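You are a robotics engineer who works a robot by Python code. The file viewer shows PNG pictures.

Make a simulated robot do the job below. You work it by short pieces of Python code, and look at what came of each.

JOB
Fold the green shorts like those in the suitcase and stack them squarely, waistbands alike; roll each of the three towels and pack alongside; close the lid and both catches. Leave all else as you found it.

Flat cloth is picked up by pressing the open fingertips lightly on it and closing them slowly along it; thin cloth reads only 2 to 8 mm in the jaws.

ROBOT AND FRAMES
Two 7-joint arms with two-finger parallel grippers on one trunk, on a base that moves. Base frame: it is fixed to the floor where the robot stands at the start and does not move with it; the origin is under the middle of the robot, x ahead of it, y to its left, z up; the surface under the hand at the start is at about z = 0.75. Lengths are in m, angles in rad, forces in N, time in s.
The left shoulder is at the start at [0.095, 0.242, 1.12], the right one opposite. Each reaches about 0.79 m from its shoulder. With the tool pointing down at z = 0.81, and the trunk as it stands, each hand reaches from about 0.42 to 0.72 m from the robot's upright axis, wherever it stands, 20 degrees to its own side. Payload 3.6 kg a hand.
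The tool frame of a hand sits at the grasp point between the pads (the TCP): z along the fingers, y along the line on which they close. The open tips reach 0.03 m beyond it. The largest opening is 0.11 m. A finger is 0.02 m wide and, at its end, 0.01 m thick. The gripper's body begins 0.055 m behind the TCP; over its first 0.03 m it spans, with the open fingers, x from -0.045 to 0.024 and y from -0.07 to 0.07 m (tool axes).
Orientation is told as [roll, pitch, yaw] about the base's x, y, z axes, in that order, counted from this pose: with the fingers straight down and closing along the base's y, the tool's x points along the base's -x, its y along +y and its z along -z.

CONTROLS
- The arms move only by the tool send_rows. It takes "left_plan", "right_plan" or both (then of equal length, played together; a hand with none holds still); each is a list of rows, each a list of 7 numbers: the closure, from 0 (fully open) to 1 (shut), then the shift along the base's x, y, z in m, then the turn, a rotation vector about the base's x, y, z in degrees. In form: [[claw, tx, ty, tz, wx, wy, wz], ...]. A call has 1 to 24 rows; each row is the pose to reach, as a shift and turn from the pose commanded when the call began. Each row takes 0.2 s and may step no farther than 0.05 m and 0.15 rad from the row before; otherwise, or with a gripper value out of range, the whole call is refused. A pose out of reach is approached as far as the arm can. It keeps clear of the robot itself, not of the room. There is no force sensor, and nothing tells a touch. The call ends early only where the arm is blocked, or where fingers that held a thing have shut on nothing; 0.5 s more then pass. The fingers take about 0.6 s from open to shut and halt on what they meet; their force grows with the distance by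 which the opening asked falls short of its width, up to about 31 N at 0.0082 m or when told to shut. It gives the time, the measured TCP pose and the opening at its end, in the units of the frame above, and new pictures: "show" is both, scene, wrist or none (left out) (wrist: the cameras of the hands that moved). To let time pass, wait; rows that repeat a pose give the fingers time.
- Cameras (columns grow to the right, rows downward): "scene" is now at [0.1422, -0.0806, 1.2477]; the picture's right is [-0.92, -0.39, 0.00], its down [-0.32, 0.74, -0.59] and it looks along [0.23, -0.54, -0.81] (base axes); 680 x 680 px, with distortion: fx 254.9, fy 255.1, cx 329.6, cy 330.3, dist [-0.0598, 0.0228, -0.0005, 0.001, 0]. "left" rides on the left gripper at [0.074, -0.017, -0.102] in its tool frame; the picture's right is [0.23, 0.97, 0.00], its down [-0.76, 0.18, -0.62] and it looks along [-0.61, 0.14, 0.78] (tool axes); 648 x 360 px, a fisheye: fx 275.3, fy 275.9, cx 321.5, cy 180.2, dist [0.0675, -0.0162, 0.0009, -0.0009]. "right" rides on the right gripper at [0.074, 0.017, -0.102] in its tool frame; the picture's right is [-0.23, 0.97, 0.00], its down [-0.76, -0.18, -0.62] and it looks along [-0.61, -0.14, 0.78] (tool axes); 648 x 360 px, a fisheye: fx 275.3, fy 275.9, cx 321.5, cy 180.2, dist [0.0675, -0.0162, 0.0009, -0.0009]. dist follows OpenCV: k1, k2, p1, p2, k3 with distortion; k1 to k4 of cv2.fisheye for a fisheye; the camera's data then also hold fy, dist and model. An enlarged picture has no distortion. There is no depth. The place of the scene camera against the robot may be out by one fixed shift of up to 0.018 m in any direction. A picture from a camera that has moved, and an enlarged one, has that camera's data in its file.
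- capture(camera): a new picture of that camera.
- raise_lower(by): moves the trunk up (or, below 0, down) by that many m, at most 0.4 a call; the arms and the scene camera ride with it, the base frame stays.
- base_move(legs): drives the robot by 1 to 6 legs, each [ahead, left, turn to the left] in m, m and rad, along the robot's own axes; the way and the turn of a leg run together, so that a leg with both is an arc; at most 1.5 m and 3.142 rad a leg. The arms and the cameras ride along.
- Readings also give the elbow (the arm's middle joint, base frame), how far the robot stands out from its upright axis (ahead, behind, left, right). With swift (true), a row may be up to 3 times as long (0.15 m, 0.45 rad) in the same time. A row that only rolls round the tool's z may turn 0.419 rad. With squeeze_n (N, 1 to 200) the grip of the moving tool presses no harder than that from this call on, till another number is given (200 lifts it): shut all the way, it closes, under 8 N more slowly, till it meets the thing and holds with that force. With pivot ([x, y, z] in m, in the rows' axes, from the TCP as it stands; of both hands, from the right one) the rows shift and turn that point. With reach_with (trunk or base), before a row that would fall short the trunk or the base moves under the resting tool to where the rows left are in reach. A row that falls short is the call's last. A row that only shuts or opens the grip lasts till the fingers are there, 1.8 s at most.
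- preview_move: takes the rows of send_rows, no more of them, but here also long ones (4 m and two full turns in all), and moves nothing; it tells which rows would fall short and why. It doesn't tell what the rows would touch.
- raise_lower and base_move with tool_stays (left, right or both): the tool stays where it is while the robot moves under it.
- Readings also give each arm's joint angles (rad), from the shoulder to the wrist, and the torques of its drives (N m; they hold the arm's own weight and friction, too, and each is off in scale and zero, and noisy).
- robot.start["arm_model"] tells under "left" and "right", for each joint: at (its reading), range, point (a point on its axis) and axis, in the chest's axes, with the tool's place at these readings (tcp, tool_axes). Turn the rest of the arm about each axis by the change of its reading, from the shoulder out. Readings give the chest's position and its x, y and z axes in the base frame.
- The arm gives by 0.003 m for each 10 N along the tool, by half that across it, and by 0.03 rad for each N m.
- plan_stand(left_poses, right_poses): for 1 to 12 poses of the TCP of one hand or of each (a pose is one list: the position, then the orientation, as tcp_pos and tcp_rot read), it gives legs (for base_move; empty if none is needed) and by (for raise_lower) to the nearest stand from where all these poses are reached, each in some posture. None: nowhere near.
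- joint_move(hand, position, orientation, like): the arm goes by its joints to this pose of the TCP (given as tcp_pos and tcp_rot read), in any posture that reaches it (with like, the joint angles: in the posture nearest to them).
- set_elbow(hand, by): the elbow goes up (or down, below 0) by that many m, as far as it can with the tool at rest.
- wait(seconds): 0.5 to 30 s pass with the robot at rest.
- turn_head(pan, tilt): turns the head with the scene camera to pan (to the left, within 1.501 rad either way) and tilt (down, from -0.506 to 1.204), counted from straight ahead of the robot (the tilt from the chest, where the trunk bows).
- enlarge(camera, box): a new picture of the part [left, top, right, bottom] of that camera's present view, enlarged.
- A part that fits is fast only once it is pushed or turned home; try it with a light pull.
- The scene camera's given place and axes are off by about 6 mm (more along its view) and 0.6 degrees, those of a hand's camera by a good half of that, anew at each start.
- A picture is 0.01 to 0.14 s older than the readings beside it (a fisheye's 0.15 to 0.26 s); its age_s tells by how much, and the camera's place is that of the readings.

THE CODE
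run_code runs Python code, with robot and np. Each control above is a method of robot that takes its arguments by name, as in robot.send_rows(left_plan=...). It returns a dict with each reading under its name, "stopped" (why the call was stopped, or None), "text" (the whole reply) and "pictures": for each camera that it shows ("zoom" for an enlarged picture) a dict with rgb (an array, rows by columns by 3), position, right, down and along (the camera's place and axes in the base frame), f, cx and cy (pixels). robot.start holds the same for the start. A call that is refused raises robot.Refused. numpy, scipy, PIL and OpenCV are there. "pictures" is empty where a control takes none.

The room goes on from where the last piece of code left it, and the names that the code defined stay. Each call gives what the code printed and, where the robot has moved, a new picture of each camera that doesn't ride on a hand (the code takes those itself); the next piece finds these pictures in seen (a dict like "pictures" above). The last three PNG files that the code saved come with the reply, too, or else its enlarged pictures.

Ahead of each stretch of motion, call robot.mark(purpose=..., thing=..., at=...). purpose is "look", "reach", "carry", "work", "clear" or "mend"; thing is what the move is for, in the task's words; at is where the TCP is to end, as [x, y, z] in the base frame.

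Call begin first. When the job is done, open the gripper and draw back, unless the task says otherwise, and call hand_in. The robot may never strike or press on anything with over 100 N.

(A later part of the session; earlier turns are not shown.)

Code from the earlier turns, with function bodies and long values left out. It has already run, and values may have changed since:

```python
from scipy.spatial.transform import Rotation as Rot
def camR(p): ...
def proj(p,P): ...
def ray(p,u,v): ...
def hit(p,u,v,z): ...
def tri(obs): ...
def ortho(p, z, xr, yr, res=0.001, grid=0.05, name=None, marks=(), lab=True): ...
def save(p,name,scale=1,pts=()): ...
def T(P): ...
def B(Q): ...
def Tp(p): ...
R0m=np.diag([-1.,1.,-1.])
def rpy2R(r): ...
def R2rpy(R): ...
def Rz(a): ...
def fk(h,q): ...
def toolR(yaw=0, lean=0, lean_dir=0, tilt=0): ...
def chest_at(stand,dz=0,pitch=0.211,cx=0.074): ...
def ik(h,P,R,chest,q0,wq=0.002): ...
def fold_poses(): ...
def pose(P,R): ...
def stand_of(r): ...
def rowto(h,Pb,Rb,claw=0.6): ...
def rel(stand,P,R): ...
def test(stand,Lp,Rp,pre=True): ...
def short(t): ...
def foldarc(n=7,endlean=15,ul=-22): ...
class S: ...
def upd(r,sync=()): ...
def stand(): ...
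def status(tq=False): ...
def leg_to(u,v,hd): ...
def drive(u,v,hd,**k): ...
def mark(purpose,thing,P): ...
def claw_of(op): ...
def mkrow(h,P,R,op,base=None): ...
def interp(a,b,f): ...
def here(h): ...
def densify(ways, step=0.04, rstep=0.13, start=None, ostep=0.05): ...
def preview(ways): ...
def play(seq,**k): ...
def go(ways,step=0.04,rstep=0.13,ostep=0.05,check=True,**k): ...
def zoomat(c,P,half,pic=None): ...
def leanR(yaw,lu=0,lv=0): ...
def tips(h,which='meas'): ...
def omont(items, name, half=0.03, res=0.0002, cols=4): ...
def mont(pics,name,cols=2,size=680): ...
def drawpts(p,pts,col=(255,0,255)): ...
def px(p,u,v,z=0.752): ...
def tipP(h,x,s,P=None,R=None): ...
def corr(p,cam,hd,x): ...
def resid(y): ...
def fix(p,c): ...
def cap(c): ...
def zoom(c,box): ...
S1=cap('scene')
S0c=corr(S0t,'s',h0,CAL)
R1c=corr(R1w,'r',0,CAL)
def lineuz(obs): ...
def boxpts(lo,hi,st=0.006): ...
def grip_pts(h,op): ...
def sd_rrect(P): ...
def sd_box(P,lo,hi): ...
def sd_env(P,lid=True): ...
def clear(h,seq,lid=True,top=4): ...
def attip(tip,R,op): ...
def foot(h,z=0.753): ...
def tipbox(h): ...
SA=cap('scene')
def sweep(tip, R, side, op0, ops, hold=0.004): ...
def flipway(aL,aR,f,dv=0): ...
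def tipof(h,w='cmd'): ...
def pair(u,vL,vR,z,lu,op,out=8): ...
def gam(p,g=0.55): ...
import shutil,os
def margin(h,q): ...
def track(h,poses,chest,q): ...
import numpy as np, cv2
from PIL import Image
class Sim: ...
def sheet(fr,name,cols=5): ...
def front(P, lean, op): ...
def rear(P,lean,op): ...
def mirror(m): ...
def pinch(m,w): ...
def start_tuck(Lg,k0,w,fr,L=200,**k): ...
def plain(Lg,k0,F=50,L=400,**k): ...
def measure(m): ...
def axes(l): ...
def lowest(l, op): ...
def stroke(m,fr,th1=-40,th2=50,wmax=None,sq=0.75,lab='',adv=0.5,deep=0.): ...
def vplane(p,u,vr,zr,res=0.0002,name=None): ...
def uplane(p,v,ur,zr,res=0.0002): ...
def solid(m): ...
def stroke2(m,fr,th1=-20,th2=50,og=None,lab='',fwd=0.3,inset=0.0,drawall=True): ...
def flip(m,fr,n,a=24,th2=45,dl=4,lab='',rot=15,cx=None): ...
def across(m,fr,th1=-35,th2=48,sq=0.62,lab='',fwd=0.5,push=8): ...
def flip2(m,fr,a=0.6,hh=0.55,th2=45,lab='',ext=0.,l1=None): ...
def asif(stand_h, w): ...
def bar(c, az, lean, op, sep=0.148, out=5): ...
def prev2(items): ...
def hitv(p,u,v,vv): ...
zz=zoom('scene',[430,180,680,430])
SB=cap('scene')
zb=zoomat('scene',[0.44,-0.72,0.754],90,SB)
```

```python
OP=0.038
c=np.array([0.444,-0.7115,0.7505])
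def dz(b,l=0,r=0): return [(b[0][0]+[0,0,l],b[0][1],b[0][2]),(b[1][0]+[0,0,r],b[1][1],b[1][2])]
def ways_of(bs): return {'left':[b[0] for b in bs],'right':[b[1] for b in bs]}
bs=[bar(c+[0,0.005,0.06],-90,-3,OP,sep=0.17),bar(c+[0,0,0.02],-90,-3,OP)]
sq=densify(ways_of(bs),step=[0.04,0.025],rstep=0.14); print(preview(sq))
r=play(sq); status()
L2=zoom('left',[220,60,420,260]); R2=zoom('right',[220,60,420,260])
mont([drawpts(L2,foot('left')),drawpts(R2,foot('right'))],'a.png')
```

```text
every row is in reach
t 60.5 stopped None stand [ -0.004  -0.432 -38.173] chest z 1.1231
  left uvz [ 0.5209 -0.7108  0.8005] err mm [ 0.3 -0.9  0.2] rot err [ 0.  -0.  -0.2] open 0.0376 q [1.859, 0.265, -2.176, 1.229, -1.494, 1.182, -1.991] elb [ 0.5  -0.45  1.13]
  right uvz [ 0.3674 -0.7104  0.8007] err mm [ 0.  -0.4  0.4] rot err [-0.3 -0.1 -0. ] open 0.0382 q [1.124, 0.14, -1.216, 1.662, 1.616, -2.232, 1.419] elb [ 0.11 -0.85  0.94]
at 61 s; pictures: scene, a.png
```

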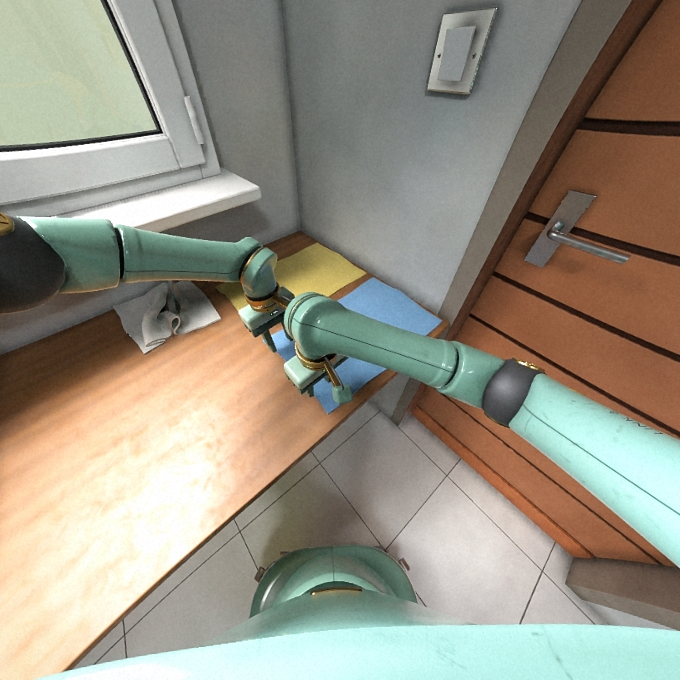

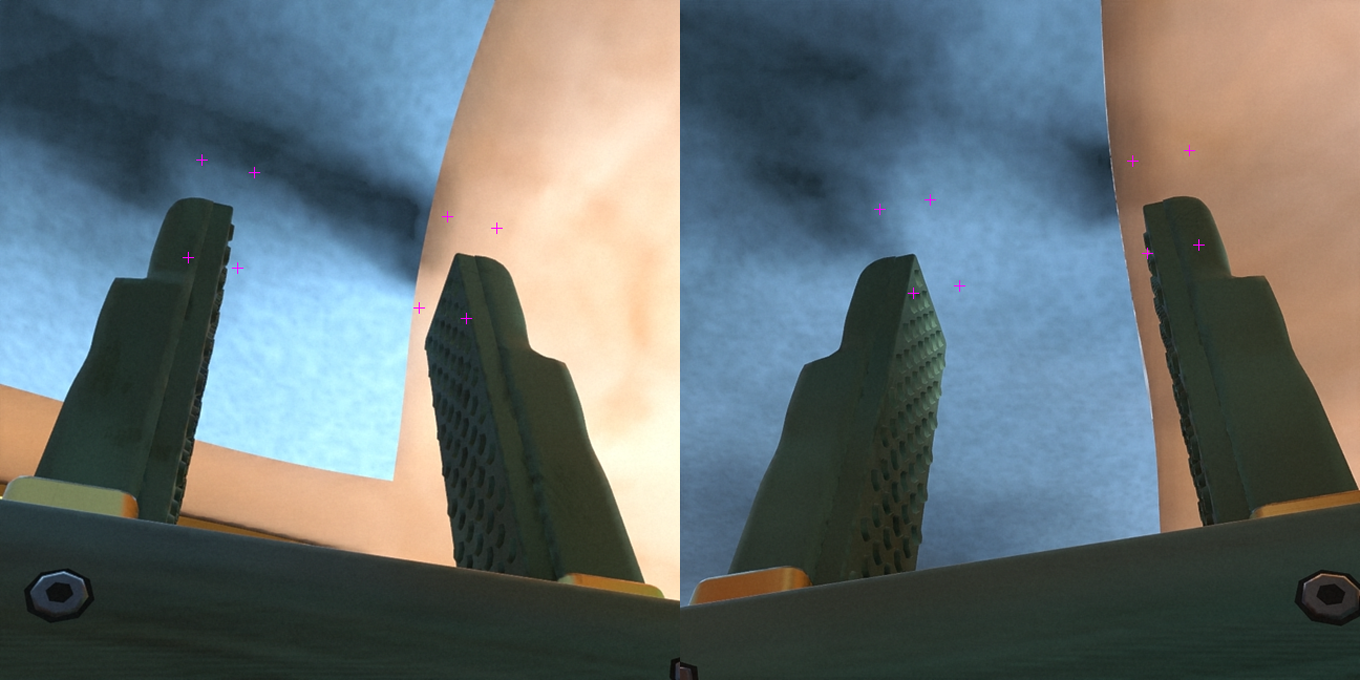

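```python
c=np.array([0.444,-0.710,0.7500])
b0=dz(bar(c,-90,-3,OP),-0.001,0)
r=go(ways_of([dz(b0,0.006,0.006),b0]),step=[0.016,0.004]); status(True)
def sweep2(b,ops,side=-1,hold=0.005):
    op0=b[0][2]
    return {h:[(w[0]+w[1][:,1]*side*(op0-max(o,hold))/2,w[1],o) for o in ops] for h,w in zip(('left','right'),b)}
ez=[(S.meas[h][0][2]-S.cmd[h][0][2])*1e3 for h in('left','right')]
if min(ez)>1.3:
    mark('work','blue towel',b0[1][0])
    r=play(sweep2(b0,[0.032,0.026,0.020,0.014,0,0])); status(True)
L2=zoom('left',[240,90,400,250]); R2=zoom('right',[240,90,400,250]); mont([L2,R2],'a.png')
```

```text
t 61.4 stopped None stand [ -0.004  -0.432 -38.173] chest z 1.1232
  left uvz [ 0.521  -0.71    0.7831] err mm [ 0.4 -1.5  4.3] rot err [ 0.  -0.2 -0.2] open 0.0374 q [1.817, 0.255, -2.18, 1.197, -1.503, 1.155, -1.993] elb [ 0.5  -0.45  1.11]
     tq [13.42, -1.35, 3.17, -2.22, -0.06, -0.06, 0.03]
  right uvz [ 0.367  -0.7086  0.7823] err mm [-0.4 -0.2  2.5] rot err [-0.5 -0.3  0.1] open 0.0382 q [1.086, 0.133, -1.223, 1.632, 1.538, -2.182, 1.365] elb [ 0.11 -0.85  0.93]
     tq [9.89, -3.06, 3.24, 3.64, 0.33, 0.05, 0.07]
t 63.0 stopped None stand [ -0.004  -0.432 -38.173] chest z 1.1233
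  left uvz [ 0.5205 -0.7254  0.7828] err mm [-0.2 -0.5  3.1] rot err [-0.2 -0.2  0.1] open 0.0041 q [1.798, 0.206, -2.168, 1.117, -1.489, 1.18, -2.023] elb [ 0.49 -0.46  1.11]
     tq [16.01, -1.53, 4.42, -2.7, 0.03, -0.29, 0.03]
  right uvz [ 0.3679 -0.7242  0.7831] err mm [0.5 0.7 2.4] rot err [-0.1 -0.1  0.3] open 0.0063 q [1.077, 0.155, -1.187, 1.625, 1.541, -2.183, 1.314] elb [ 0.1  -0.85  0.93]
     tq [10.76, -1.2, 3.96, 3.42, -0.24, -0.36, -0.01]
at 63 s; pictures: scene, a.png
```

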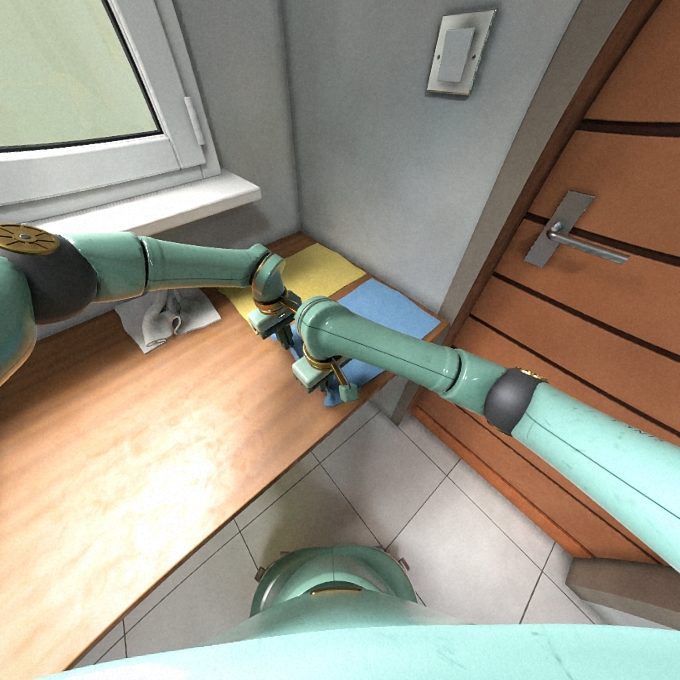

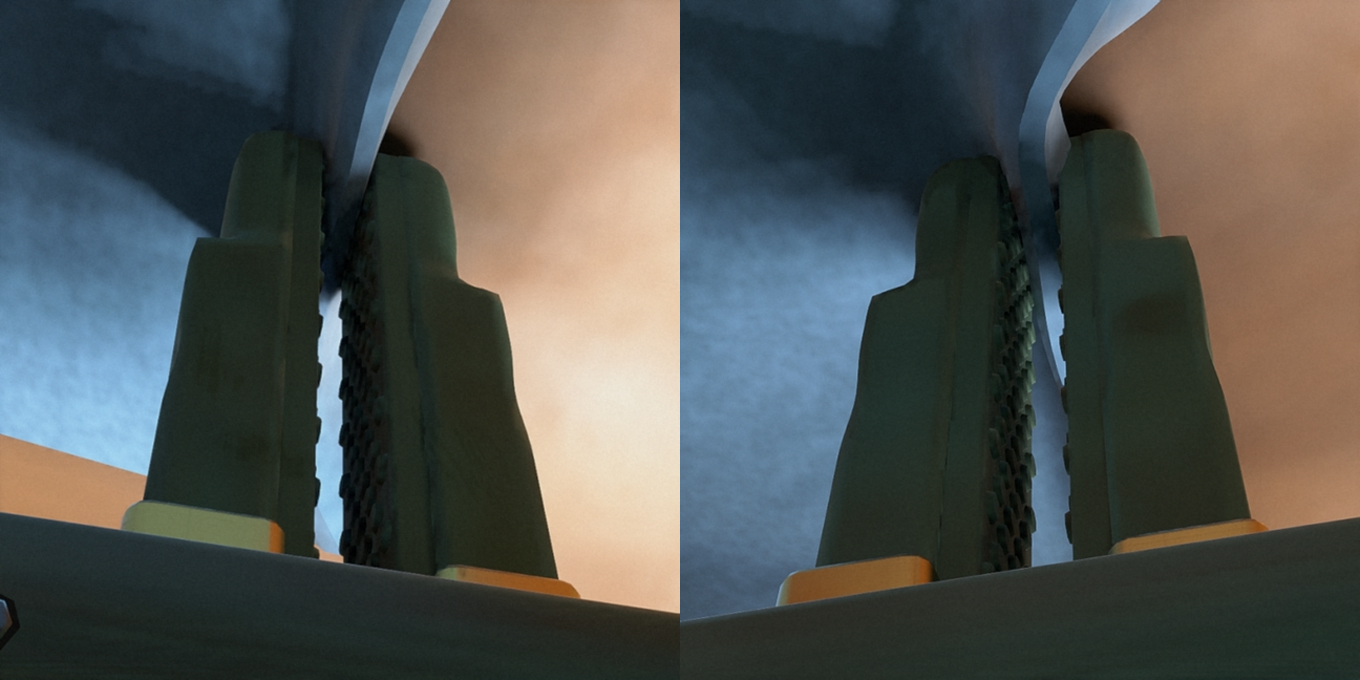

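```python
A=zoom('left',[150,0,450,300]); Bq=zoom('right',[190,0,490,300]); Cq=zoomat('scene',[0.44,-0.72,0.76],55)
mark('carry','blue towel',[0.38,-0.49,0.79])
c1=np.array([0.444,-0.7265,0.755])
bs=[bar(c1+[0,0,0.008],-90,-3,0),bar(c1+[0,-0.005,0.07],-90,-8,0)]
r=go(ways_of(bs),step=[0.012,0.025]); status()
Dq=zoomat('scene',[0.44,-0.73,0.79],70); E=zoom('left',[150,0,450,300]); F=zoom('right',[190,0,490,300])
mont([A,Bq,Cq,E,F,Dq],'a.png',cols=3,size=560)
```

```text
t 64.4 stopped None stand [ -0.004  -0.432 -38.173] chest z 1.1234
  left uvz [ 0.5203 -0.7283  0.8551] err mm [-0.3 -0.9  0.5] rot err [ 0. -0. -0.] open 0.0041 q [1.943, 0.307, -2.114, 1.295, -1.487, 1.189, -1.972] elb [ 0.5  -0.44  1.15]
  right uvz [ 0.3665 -0.7281  0.8549] err mm [-0.9 -0.8  0.3] rot err [ 0.  -0.3  0.2] open 0.0059 q [1.29, 0.168, -1.262, 1.728, 1.82, -2.365, 1.58] elb [ 0.13 -0.87  0.98]
at 64 s; pictures: scene, a.png
```

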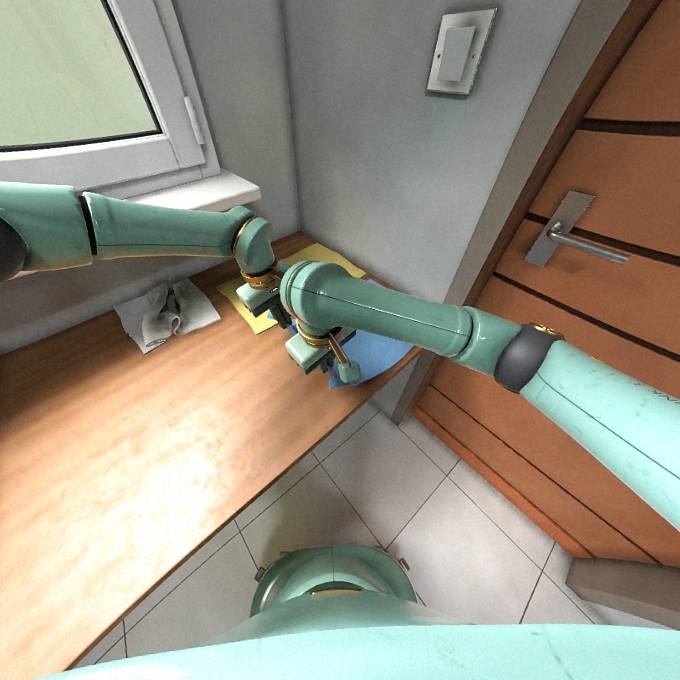

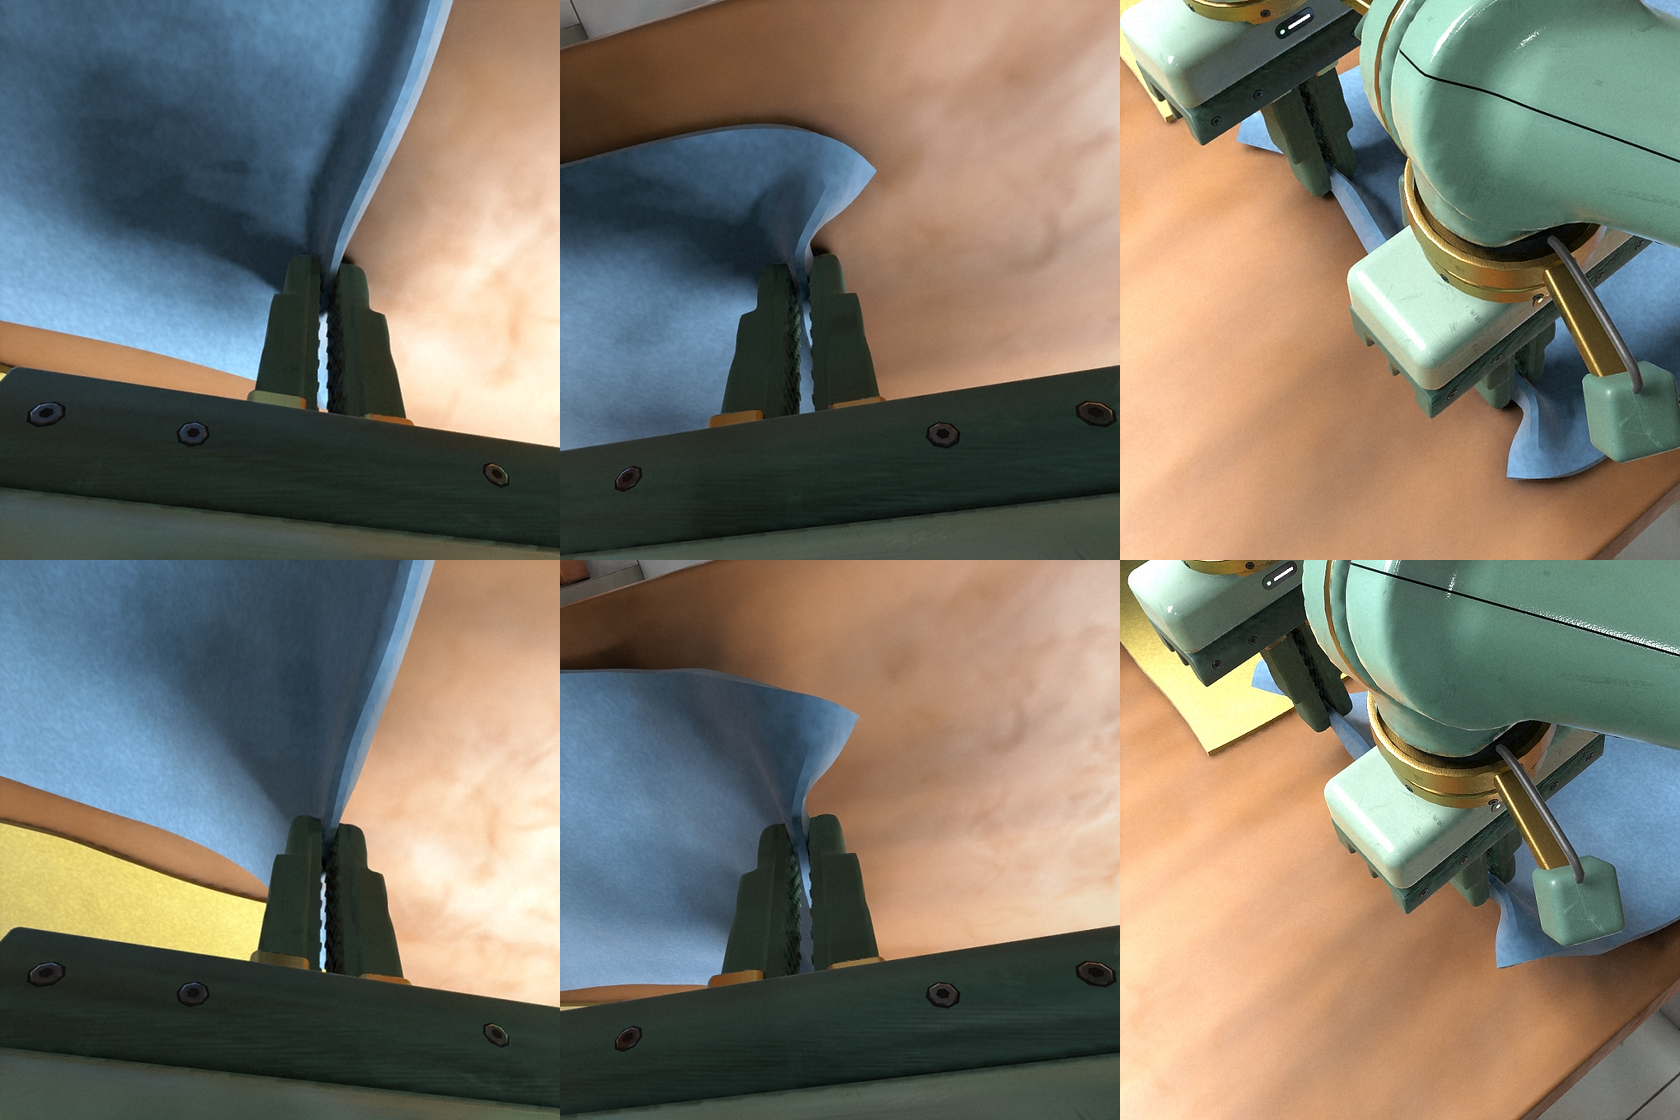

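```python
bs=[bar([0.444,-0.745,0.93],-90,-15,0),bar([0.446,-0.755,1.05],-90,-28,0),bar([0.45,-0.75,1.13],-88,-38,0),bar([0.475,-0.73,1.17],-68,-44,0),bar([0.50,-0.72,1.17],-50,-45,0)]
sq=densify(ways_of(bs),step=0.035,rstep=0.11); print(len(sq['left']),preview(sq),clear('left',sq['left']),clear('right',sq['right']))
if preview(sq).startswith('every'):
    r=play(sq); status()
    save(zoom('scene',[180,130,480,430]),'a.png',1.2)
```

```text
17 every row is in reach [('finger-table', 0.1073, 0), ('wrist-sill', 0.1644, 0), ('body-sill', 0.1735, 0), ('body-table', 0.179, 0)] [('finger-table', 0.1073, 0), ('body-table', 0.179, 0), ('cam-table', 0.2185, 0), ('wrist-table', 0.2491, 0)]
t 68.5 stopped None stand [ -0.004  -0.432 -38.173] chest z 1.1248
  left uvz [ 0.5454 -0.6555  1.191 ] err mm [ 0.2 -0.9 -0.1] rot err [-0.1 -0.2 -0.1] open 0.004 q [2.653, 0.756, -2.011, 1.876, -1.805, 1.166, -0.984] elb [ 0.47 -0.25  1.3 ]
  right uvz [ 0.4275 -0.7538  1.1913] err mm [-0.2 -0.7  0.2] rot err [ 0.1 -0.   0.2] open 0.0043 q [2.096, 0.101, -1.255, 1.621, 2.0, -2.405, 0.864] elb [ 0.15 -0.87  1.23]
at 69 s; pictures: scene, a.png
```

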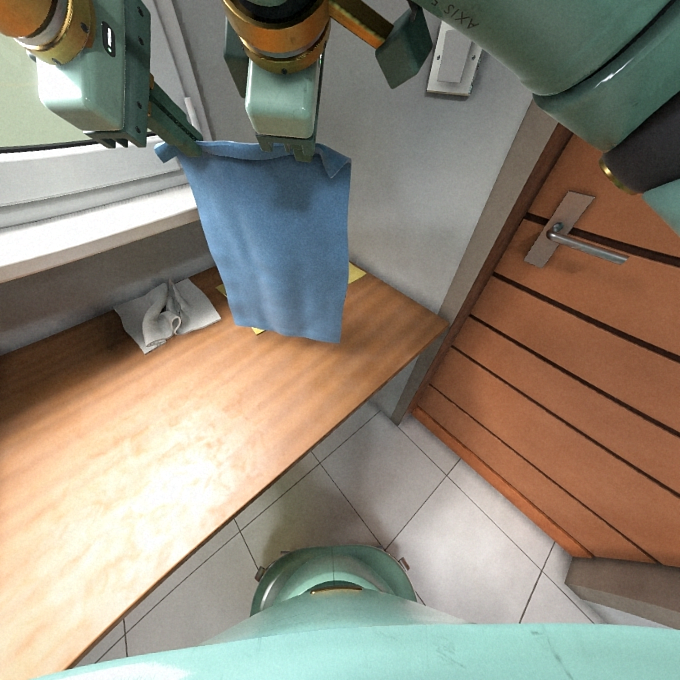

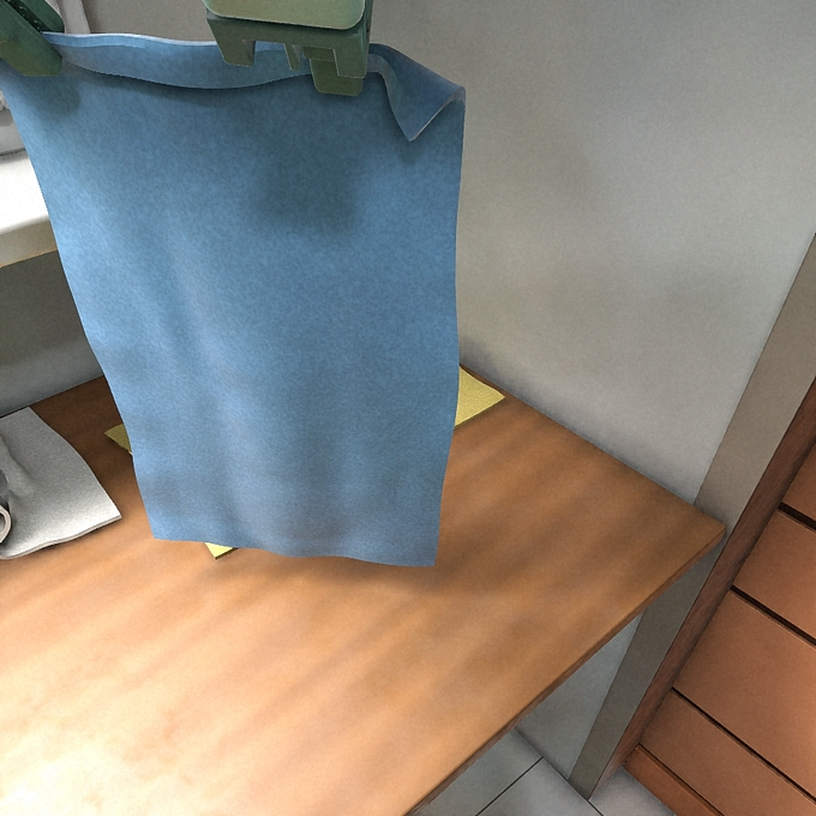

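```python
r=drive(-0.075,-0.41,0); status()
V0=-0.41
path=[(0.66,1.165,-50),(0.70,1.15,-52),(0.705,1.125,-52),(0.68,1.105,-50)]
sq=densify(ways_of([bar([u,V0,z],0,l,0) for u,z,l in path]),step=0.035); print(preview(sq),clear('left',sq['left']))
sq=densify(ways_of([bar([u,V0,z],0,l,0) for u,z,l in path[:2]]),step=0.03)
r=play(sq); status()
zz=zoom('scene',[220,150,440,370]); R2=zoom('right',[200,0,500,300]); mont([zz,R2],'a.png')
```

```text
t 74.3 stopped None stand [-0.078 -0.415  0.272] chest z 1.1248
  left uvz [ 0.4931 -0.2426  1.191 ] err mm [0. 0. 0.] rot err [0. 0. 0.] open 0.004 q [2.653, 0.757, -2.009, 1.876, -1.803, 1.166, -0.986] elb [0.19 0.03 1.3 ]
  right uvz [ 0.4621 -0.393   1.191 ] err mm [0. 0. 0.] rot err [0. 0. 0.] open 0.0043 q [2.098, 0.101, -1.257, 1.62, 2.002, -2.405, 0.866] elb [ 0.32 -0.66  1.23]
every row is in reach [('finger-sill', 0.102, 8), ('body-lid', 0.1578, 8), ('body-sill', 0.1715, 8), ('finger-lid', 0.1818, 8)]
t 77.4 stopped None stand [-0.078 -0.415  0.215] chest z 1.1245
  left uvz [ 0.6768 -0.3344  1.1685] err mm [ 0.4 -1.   0.1] rot err [-0.   0.2  0.3] open 0.004 q [2.295, 0.162, -1.993, 1.0, -1.887, 1.047, -0.935] elb [ 0.3  -0.14  1.26]
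  right uvz [ 0.676  -0.4863  1.1679] err mm [-0.4  0.3 -0.5] rot err [-0.1 -0.1 -0.1] open 0.0043 q [1.812, 0.131, -0.962, 1.023, 1.182, -1.628, -0.407] elb [ 0.33 -0.67  1.15]
at 78 s; pictures: scene, a.png
```

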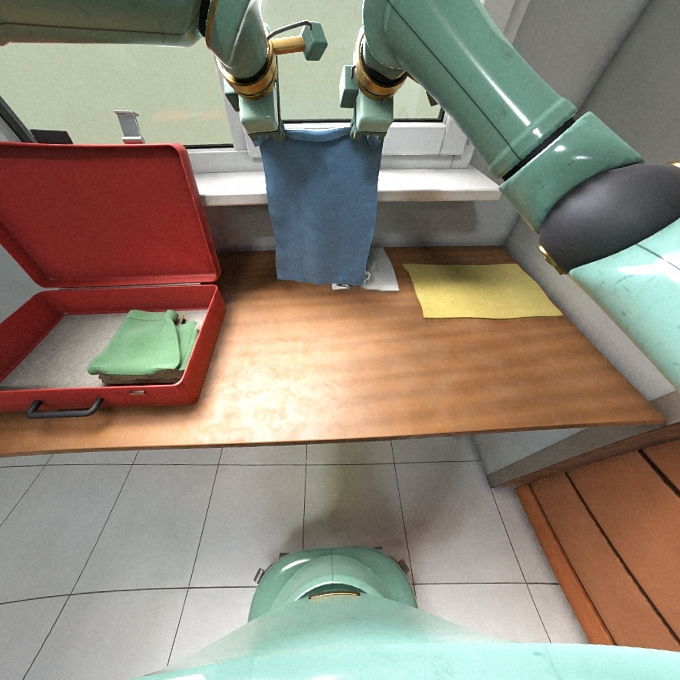

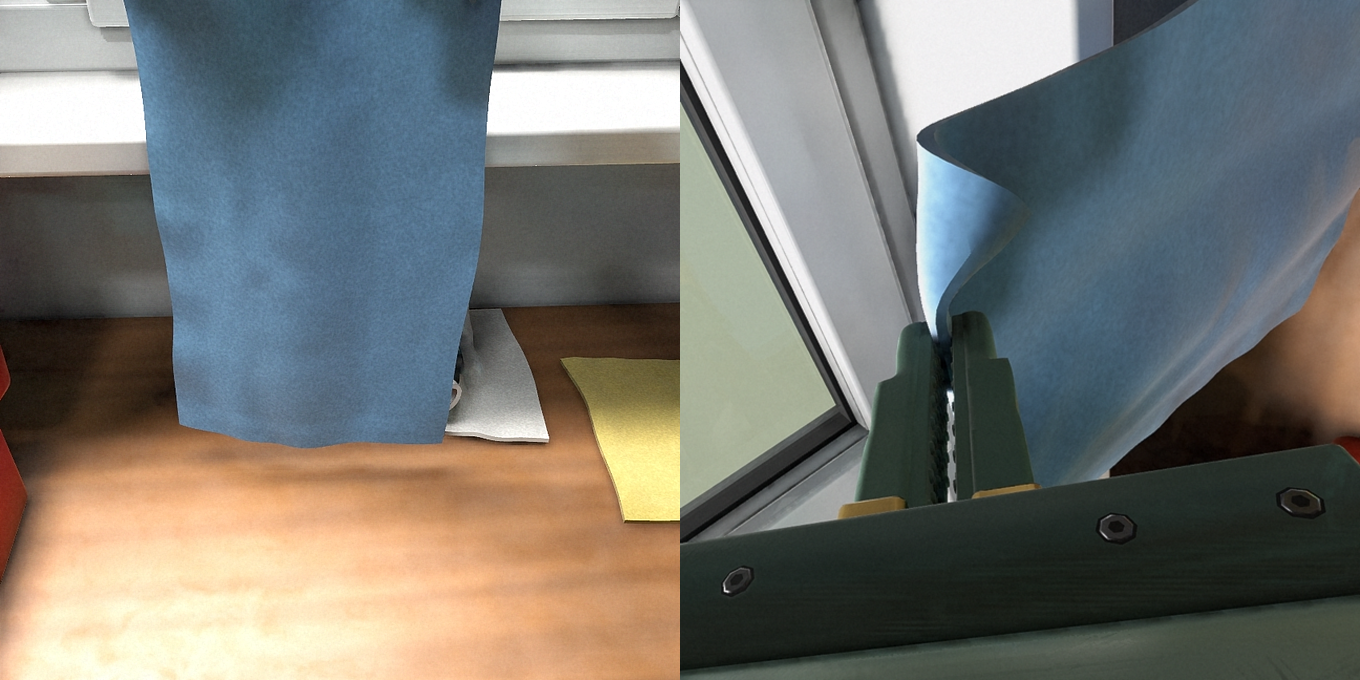

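```python
path=[(0.703,1.135,-52),(0.695,1.115,-52),(0.668,1.095,-50),(0.55,0.985,-42),(0.43,0.865,-28),(0.36,0.79,-20),(0.338,0.768,-18)]
bs=[bar([u,V0,z],0,l,0) for u,z,l in path]
bs+=[bar([0.332,V0,0.769],0,-18,0.024),bar([0.312,V0,0.772],0,-14,0.03),bar([0.295,V0,0.777],0,-10,0.034),bar([0.295,V0,0.81],0,-5,0.038,sep=0.18)]
sq=densify(ways_of(bs),step=[0.02,0.025,0.035,0.035,0.035,0.03,0.02,0.01,0.015,0.015,0.03]); print(len(sq['left']),preview(sq),clear('left',sq['left']))
if preview(sq).startswith('every'):
    r=play(sq); status()
    zz=zoom('scene',[220,250,440,470]); R2=zoom('right',[170,20,470,320]); mont([zz,R2],'a.png')
    ortho(zz,0.754,(0.26,0.76),(-0.60,-0.22),res=0.0006,grid=0.02,name='b.png')
```

```text
26 every row is in reach [('finger-table', 0.0114, 19), ('body-table', 0.0798, 19), ('finger-sill', 0.0992, 1), ('cam-table', 0.1422, 18)]
t 89.0 stopped None stand [-0.078 -0.415  0.215] chest z 1.1248
  left uvz [ 0.2918 -0.3173  0.84  ] err mm [-0.6  0.1  0.2] rot err [ 0.1 -0.2 -0.1] open 0.0382 q [2.047, 0.44, -2.201, 2.292, -2.171, 1.138, -0.002] elb [ 0.3  -0.06  1.18]
  right uvz [ 0.2923 -0.5028  0.8395] err mm [-0.1 -0.2 -0.3] rot err [-0.1  0.1 -0.2] open 0.0376 q [1.196, 0.592, -1.326, 2.288, 1.778, -2.124, 0.735] elb [ 0.25 -0.8   0.98]
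at 89 s; pictures: scene, a.png, b.png
```

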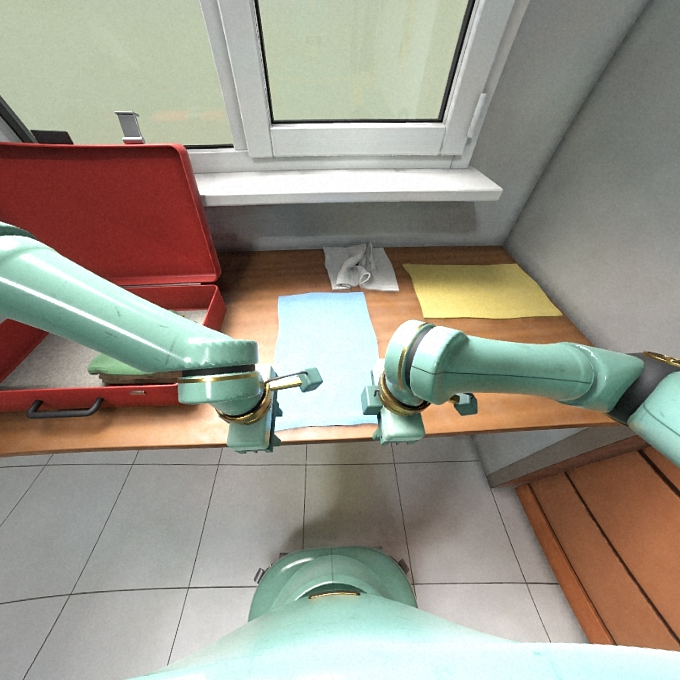

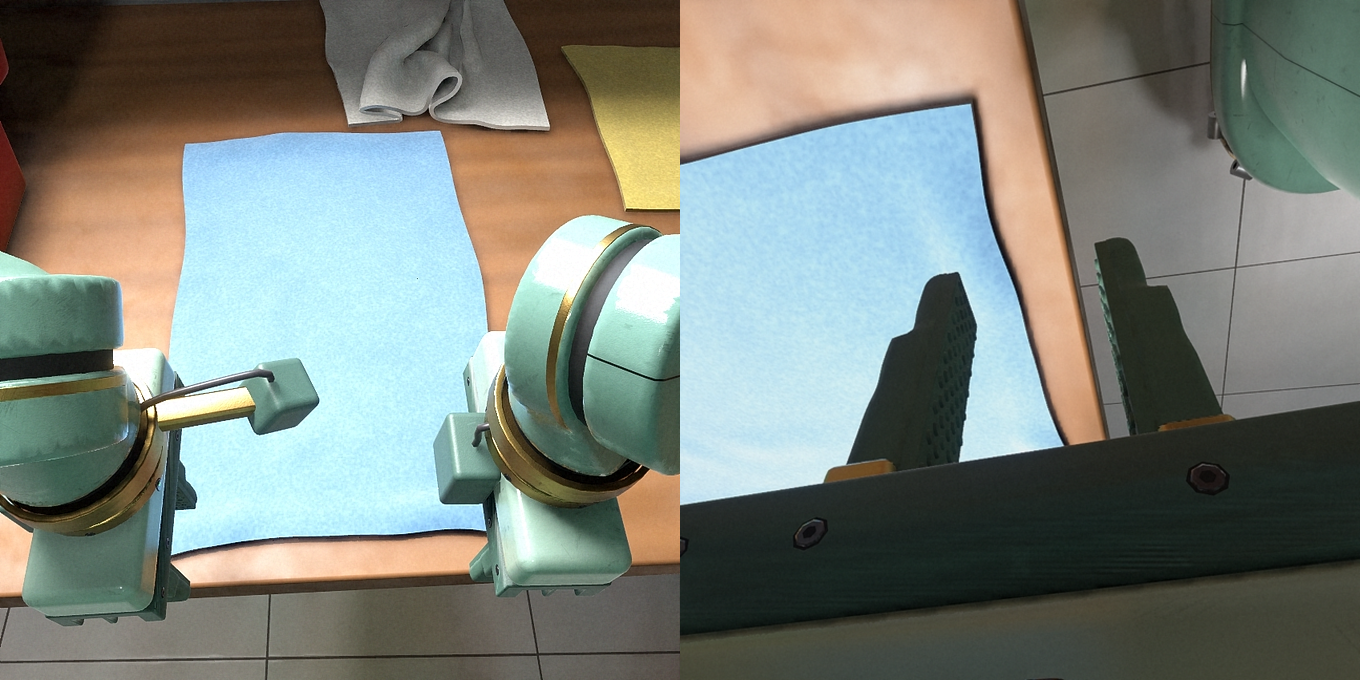

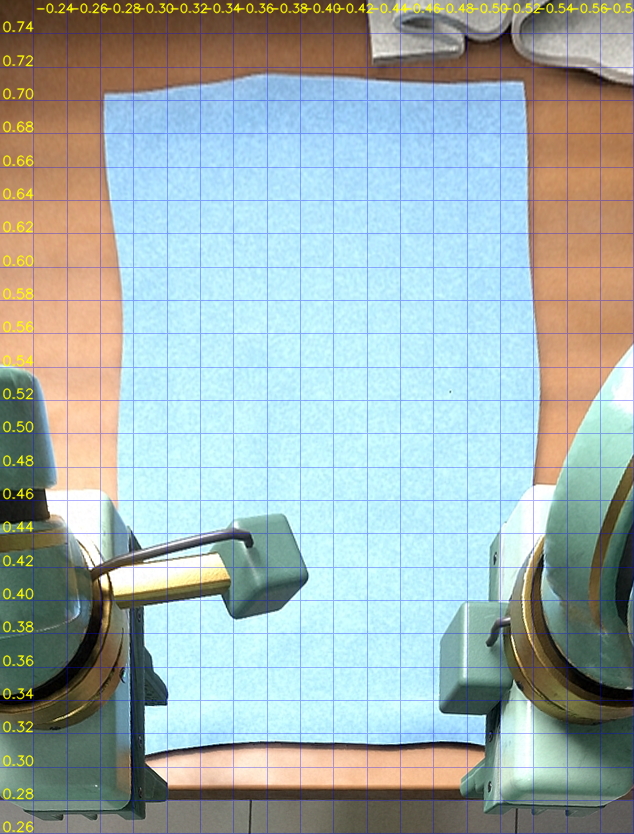

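```python
L2=zoom('left',[150,0,500,300]); R2=zoom('right',[150,0,500,300])
a=ortho(L2,0.754,(0.27,0.39),(-0.42,-0.26),res=0.00025,grid=0.01,name='a.png'); b=ortho(R2,0.754,(0.27,0.39),(-0.57,-0.41),res=0.00025,grid=0.01,name='b.png')
Image.fromarray(np.hstack([np.array(Image.open('a.png'))[:480],np.array(Image.open('b.png'))[:480]])).save('c.png'); os.remove('a.png'); os.remove('b.png')
```

```text
at 89 s; pictures: c.png
```

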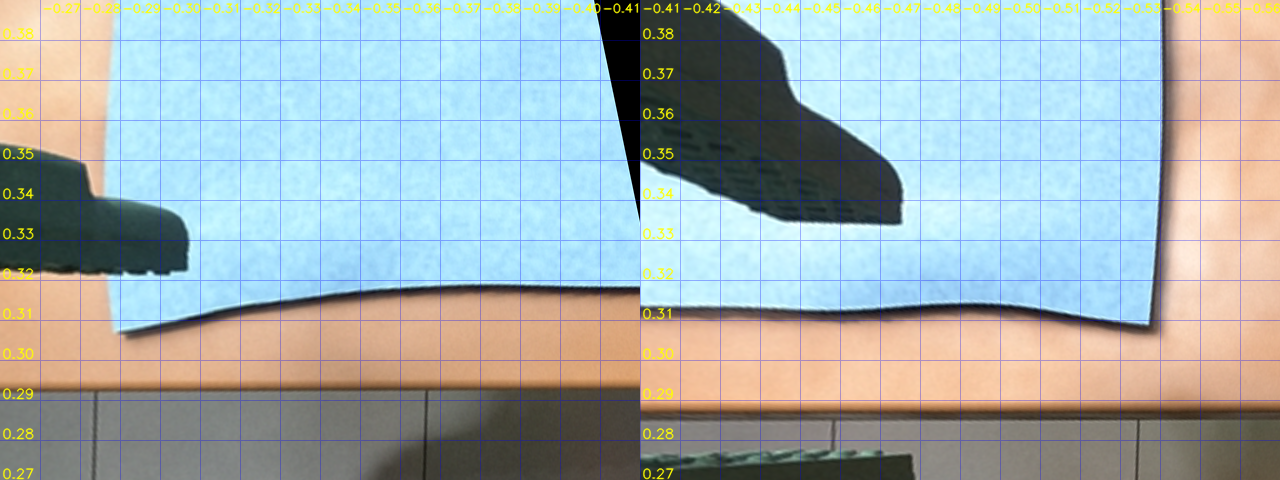

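```python
V0=-0.4125; SEP=0.205; OP=0.036
b0=bar([0.324,V0,0.7505],0,-3,OP,sep=SEP,out=0)
mark('reach','blue towel',b0[1][0])
r=go(ways_of([dz(b0,0.025,0.025),dz(b0,0.006,0.006),b0]),step=[0.03,0.02,0.006]); status()
ez=[(S.meas[h][0][2]-S.cmd[h][0][2])*1e3 for h in('left','right')]
A=zoom('left',[240,90,400,250]); Bq=zoom('right',[240,90,400,250]); ims=[A,Bq]
if min(ez)>1.2:
    mark('work','blue towel',b0[1][0]+[0.07,0,0])
    r=play(sweep2(b0,[0.030,0.024,0.018,0.013,0,0])); status()
    ims+=[zoom('left',[220,50,420,250]),zoom('right',[220,50,420,250])]
mont(ims,'a.png',size=500)
```

```text
t 90.2 stopped None stand [-0.078 -0.415  0.215] chest z 1.1245
  left uvz [ 0.3221 -0.3099  0.7813] err mm [-0.4  0.1  0.8] rot err [ 0.1 -0.1 -0.3] open 0.0353 q [1.939, 0.351, -2.283, 2.068, -2.133, 1.094, -0.106] elb [ 0.32 -0.08  1.15]
  right uvz [ 0.3223 -0.5149  0.782 ] err mm [-0.1  0.1  1.5] rot err [ 0.1 -0.3  0.1] open 0.0376 q [1.101, 0.567, -1.342, 2.082, 1.648, -2.08, 0.541] elb [ 0.24 -0.8   0.95]
at 90 s; pictures: scene, a.png
```

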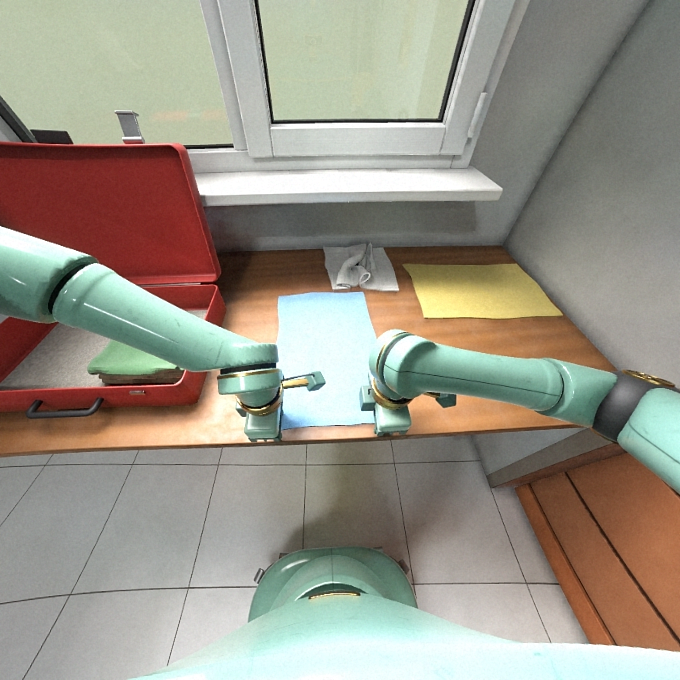

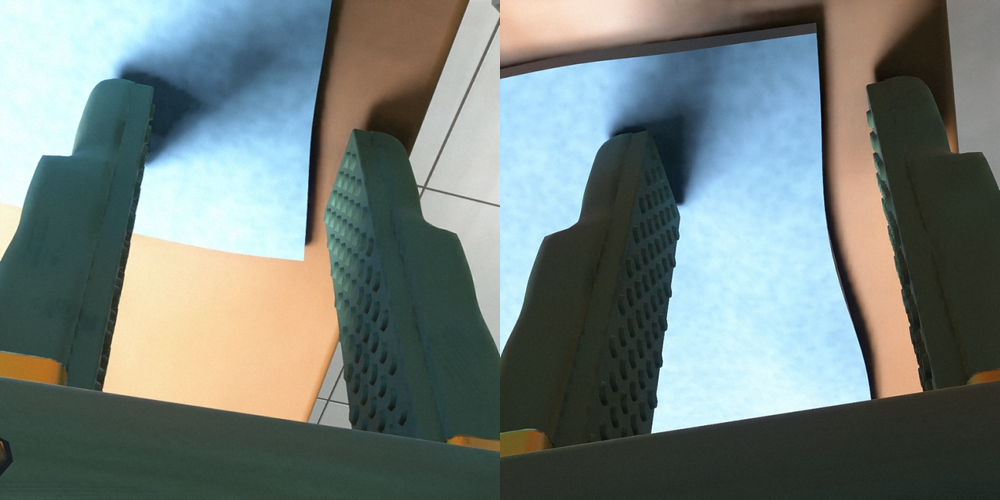

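```python
b0=dz(bar([0.324,V0,0.7505],0,-3,OP,sep=SEP,out=0),-0.0022,-0.001)
mark('work','blue towel',b0[1][0]+[0.07,0,0])
r=play(sweep2(b0,[0.036,0.030,0.024,0.018,0.013,0,0])); status()
ims=[zoom('left',[220,50,420,250]),zoom('right',[220,50,420,250])]
if min(S.r['left_opening'],S.r['right_opening'])>0.002:
    path=[(0.339,0.764,3),(0.342,0.777,14),(0.352,0.782,27),(0.366,0.778,38),(0.381,0.766,47)]
    bs=[bar([u,V0,z],0,l,0,sep=SEP+0.002,out=0) for u,z,l in path]
    r=go(ways_of(bs),step=0.012,rstep=0.11); status()
    ims+=[zoom('left',[220,50,420,250]),zoom('right',[220,50,420,250])]
    zz=zoomat('scene',[0.36,V0,0.76],80); save(zz,'b.png',1.5)
mont(ims,'a.png',size=560)
```

```text
t 92.1 stopped None stand [-0.077 -0.415  0.215] chest z 1.1243
  left uvz [ 0.3364 -0.3104  0.7813] err mm [-1.5 -0.4  2.2] rot err [-0.1 -0.2 -0.1] open 0.0043 q [1.937, 0.353, -2.276, 2.019, -2.094, 1.086, -0.161] elb [ 0.32 -0.08  1.15]
  right uvz [ 0.3367 -0.5143  0.7825] err mm [-1.2  0.7  2.2] rot err [ 0.3 -0.1  0.1] open 0.0043 q [1.1, 0.552, -1.307, 2.03, 1.658, -2.084, 0.494] elb [ 0.24 -0.79  0.95]
t 94.8 stopped None stand [-0.078 -0.415  0.215] chest z 1.1249
  left uvz [ 0.4032 -0.309   0.7866] err mm [ 0.3 -0.   0.1] rot err [-0.  -0.2 -0. ] open 0.0041 q [1.639, 0.044, -2.234, 0.771, -1.412, 2.101, -1.742] elb [ 0.33 -0.18  1.06]
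  right uvz [ 0.4026 -0.5157  0.7862] err mm [-0.3  0.3 -0.3] rot err [-0.2 -0.2 -0. ] open 0.0043 q [1.382, 0.145, -1.506, 0.799, 2.801, -2.529, 0.152] elb [ 0.31 -0.67  1.  ]
at 95 s; pictures: scene, b.png, a.png
```

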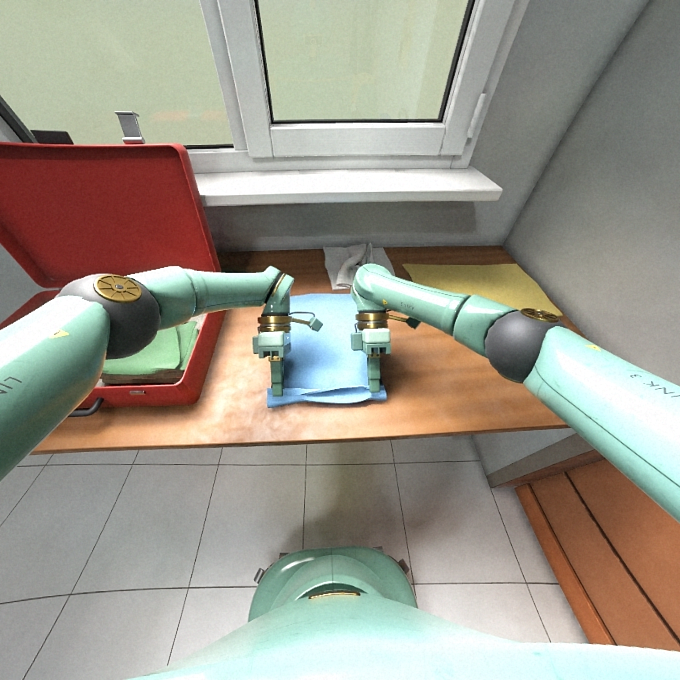

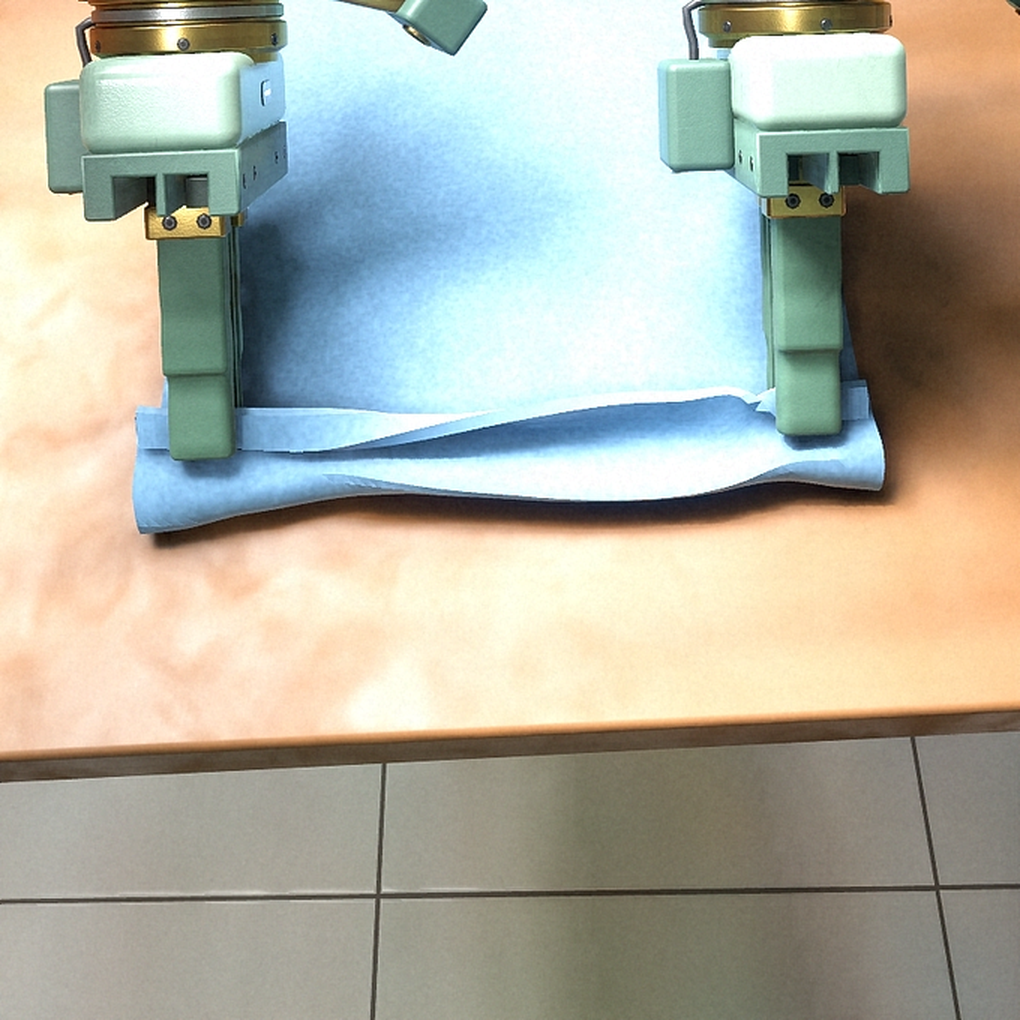

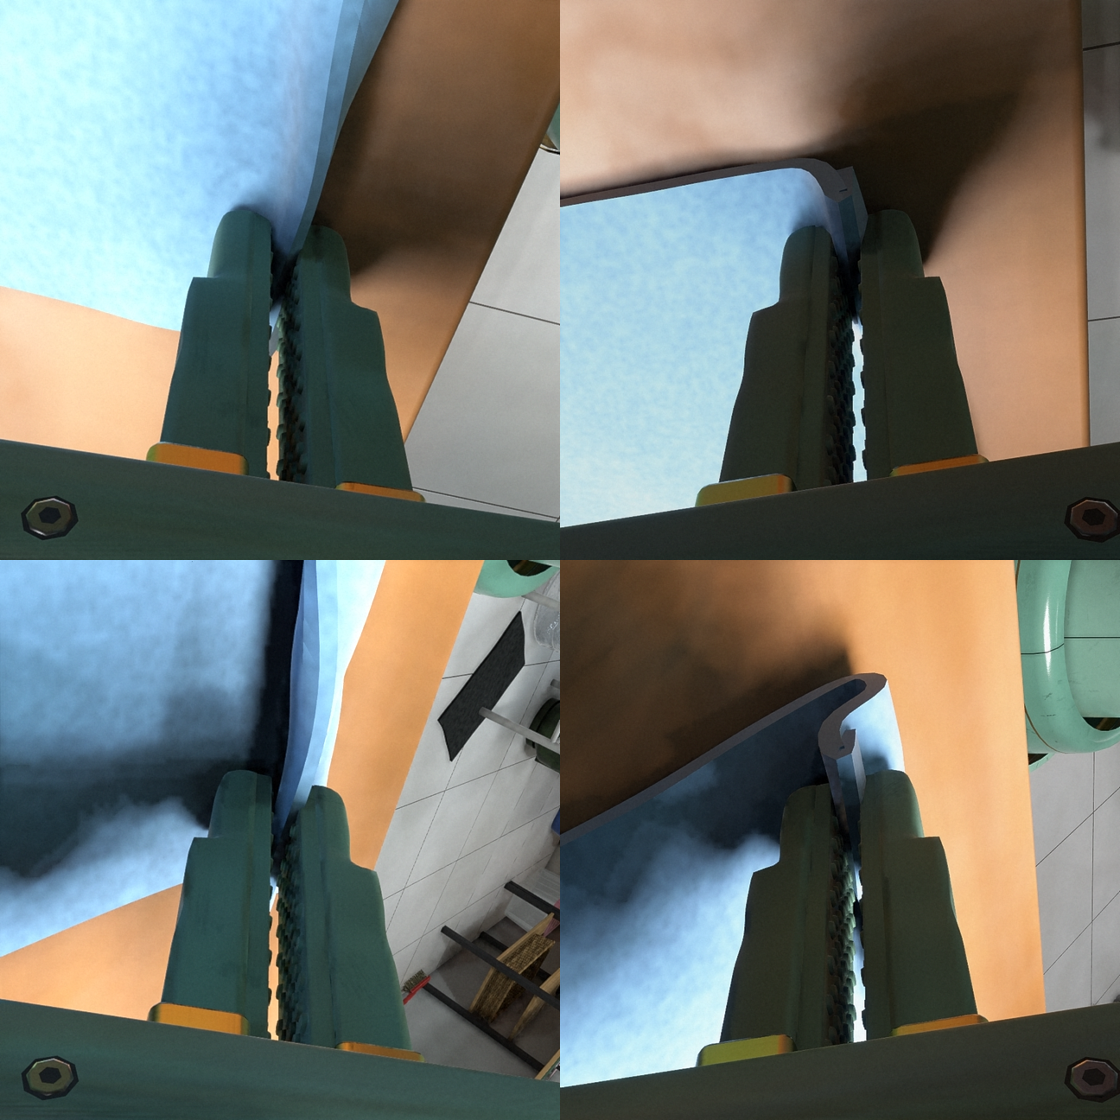

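```python
ZT=(0.749,0.750)
def b2(g,sep,v=None,out=0,du=(0,0)):
    # 2D pose (u mm, height mm, lean, opening mm) -> both hands
    b=bar([g[0]/1e3,V0 if v is None else v,g[1]/1e3],0,g[2],g[3]/1e3,sep=sep,out=out)
    return [(w[0]+[d,0,z],w[1],w[2]) for w,z,d in zip(b,ZT,du)]
def release(g,og,dop=28,l1=22,fw=6,rise=0,n=4,floor=5.5):
    f,up=axes(g[2]); pr=np.array(g[:2])-f*og/2; out_=[]
    for k in np.linspace(0,1,n+1)[1:]:
        o=max(og+dop*k,13); l=g[2]+(l1-g[2])*k; q=rear(pr+[fw*k,rise*k],l,o); q[1]=max(q[1],floor-lowest(l,o)); out_.append(q)
    return out_
gs=release([381,16.5,47,0],5)
q=np.array(gs[-1]); gs+=[q+[8,0,-4,0],q+[16,1,-8,0],q+[18,14,-15,0],np.array([q[0]+5,45,-2,34])]
print(np.round(gs,1))
r=go(ways_of([b2(g,SEP) for g in gs]),step=0.02,rstep=0.145); status()
def look(u,v=None,name='a.png',half=75):
    v=V0 if v is None else v
    Lz=zoom('left',[190,10,450,270]); Rz_=zoom('right',[190,10,450,270]); zz=zoomat('scene',[u,v,0.76],half)
    mont([Lz,Rz_,zz],name,cols=3,size=600); S.pics=(Lz,Rz_,zz); return Lz,Rz_,zz
Lz,Rz_,zz=look(0.38)
Image.fromarray(uplane(Rz_,-0.539,(0.33,0.45),(0.74,0.79),res=0.00015)).save('b.png')
```

```text
[[385.7  14.6  40.8  13. ]
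 [390.1  15.   34.5  19. ]
 [395.2  15.   28.2  26. ]
 [400.6  14.2  22.   33. ]
 [408.6  14.2  18.   33. ]
 [416.6  15.2  14.   33. ]
 [418.6  28.2   7.   33. ]
 [405.6  45.   -2.   34. ]]
t 97.2 stopped None stand [-0.078 -0.415  0.215] chest z 1.1248
  left uvz [ 0.4041 -0.3102  0.824 ] err mm [-0.5 -0.2  0. ] rot err [-0.3 -0.  -0. ] open 0.0331 q [1.946, 0.4, -2.129, 1.81, -1.908, 1.23, -0.538] elb [ 0.31 -0.07  1.16]
  right uvz [ 0.4042 -0.5146  0.8241] err mm [-0.4  0.4 -0.9] rot err [ 0.1 -0.2 -0.2] open 0.0329 q [1.274, 0.501, -1.285, 1.824, 1.817, -2.08, 0.368] elb [ 0.28 -0.78  0.99]
at 97 s; pictures: scene, a.png, b.png
```

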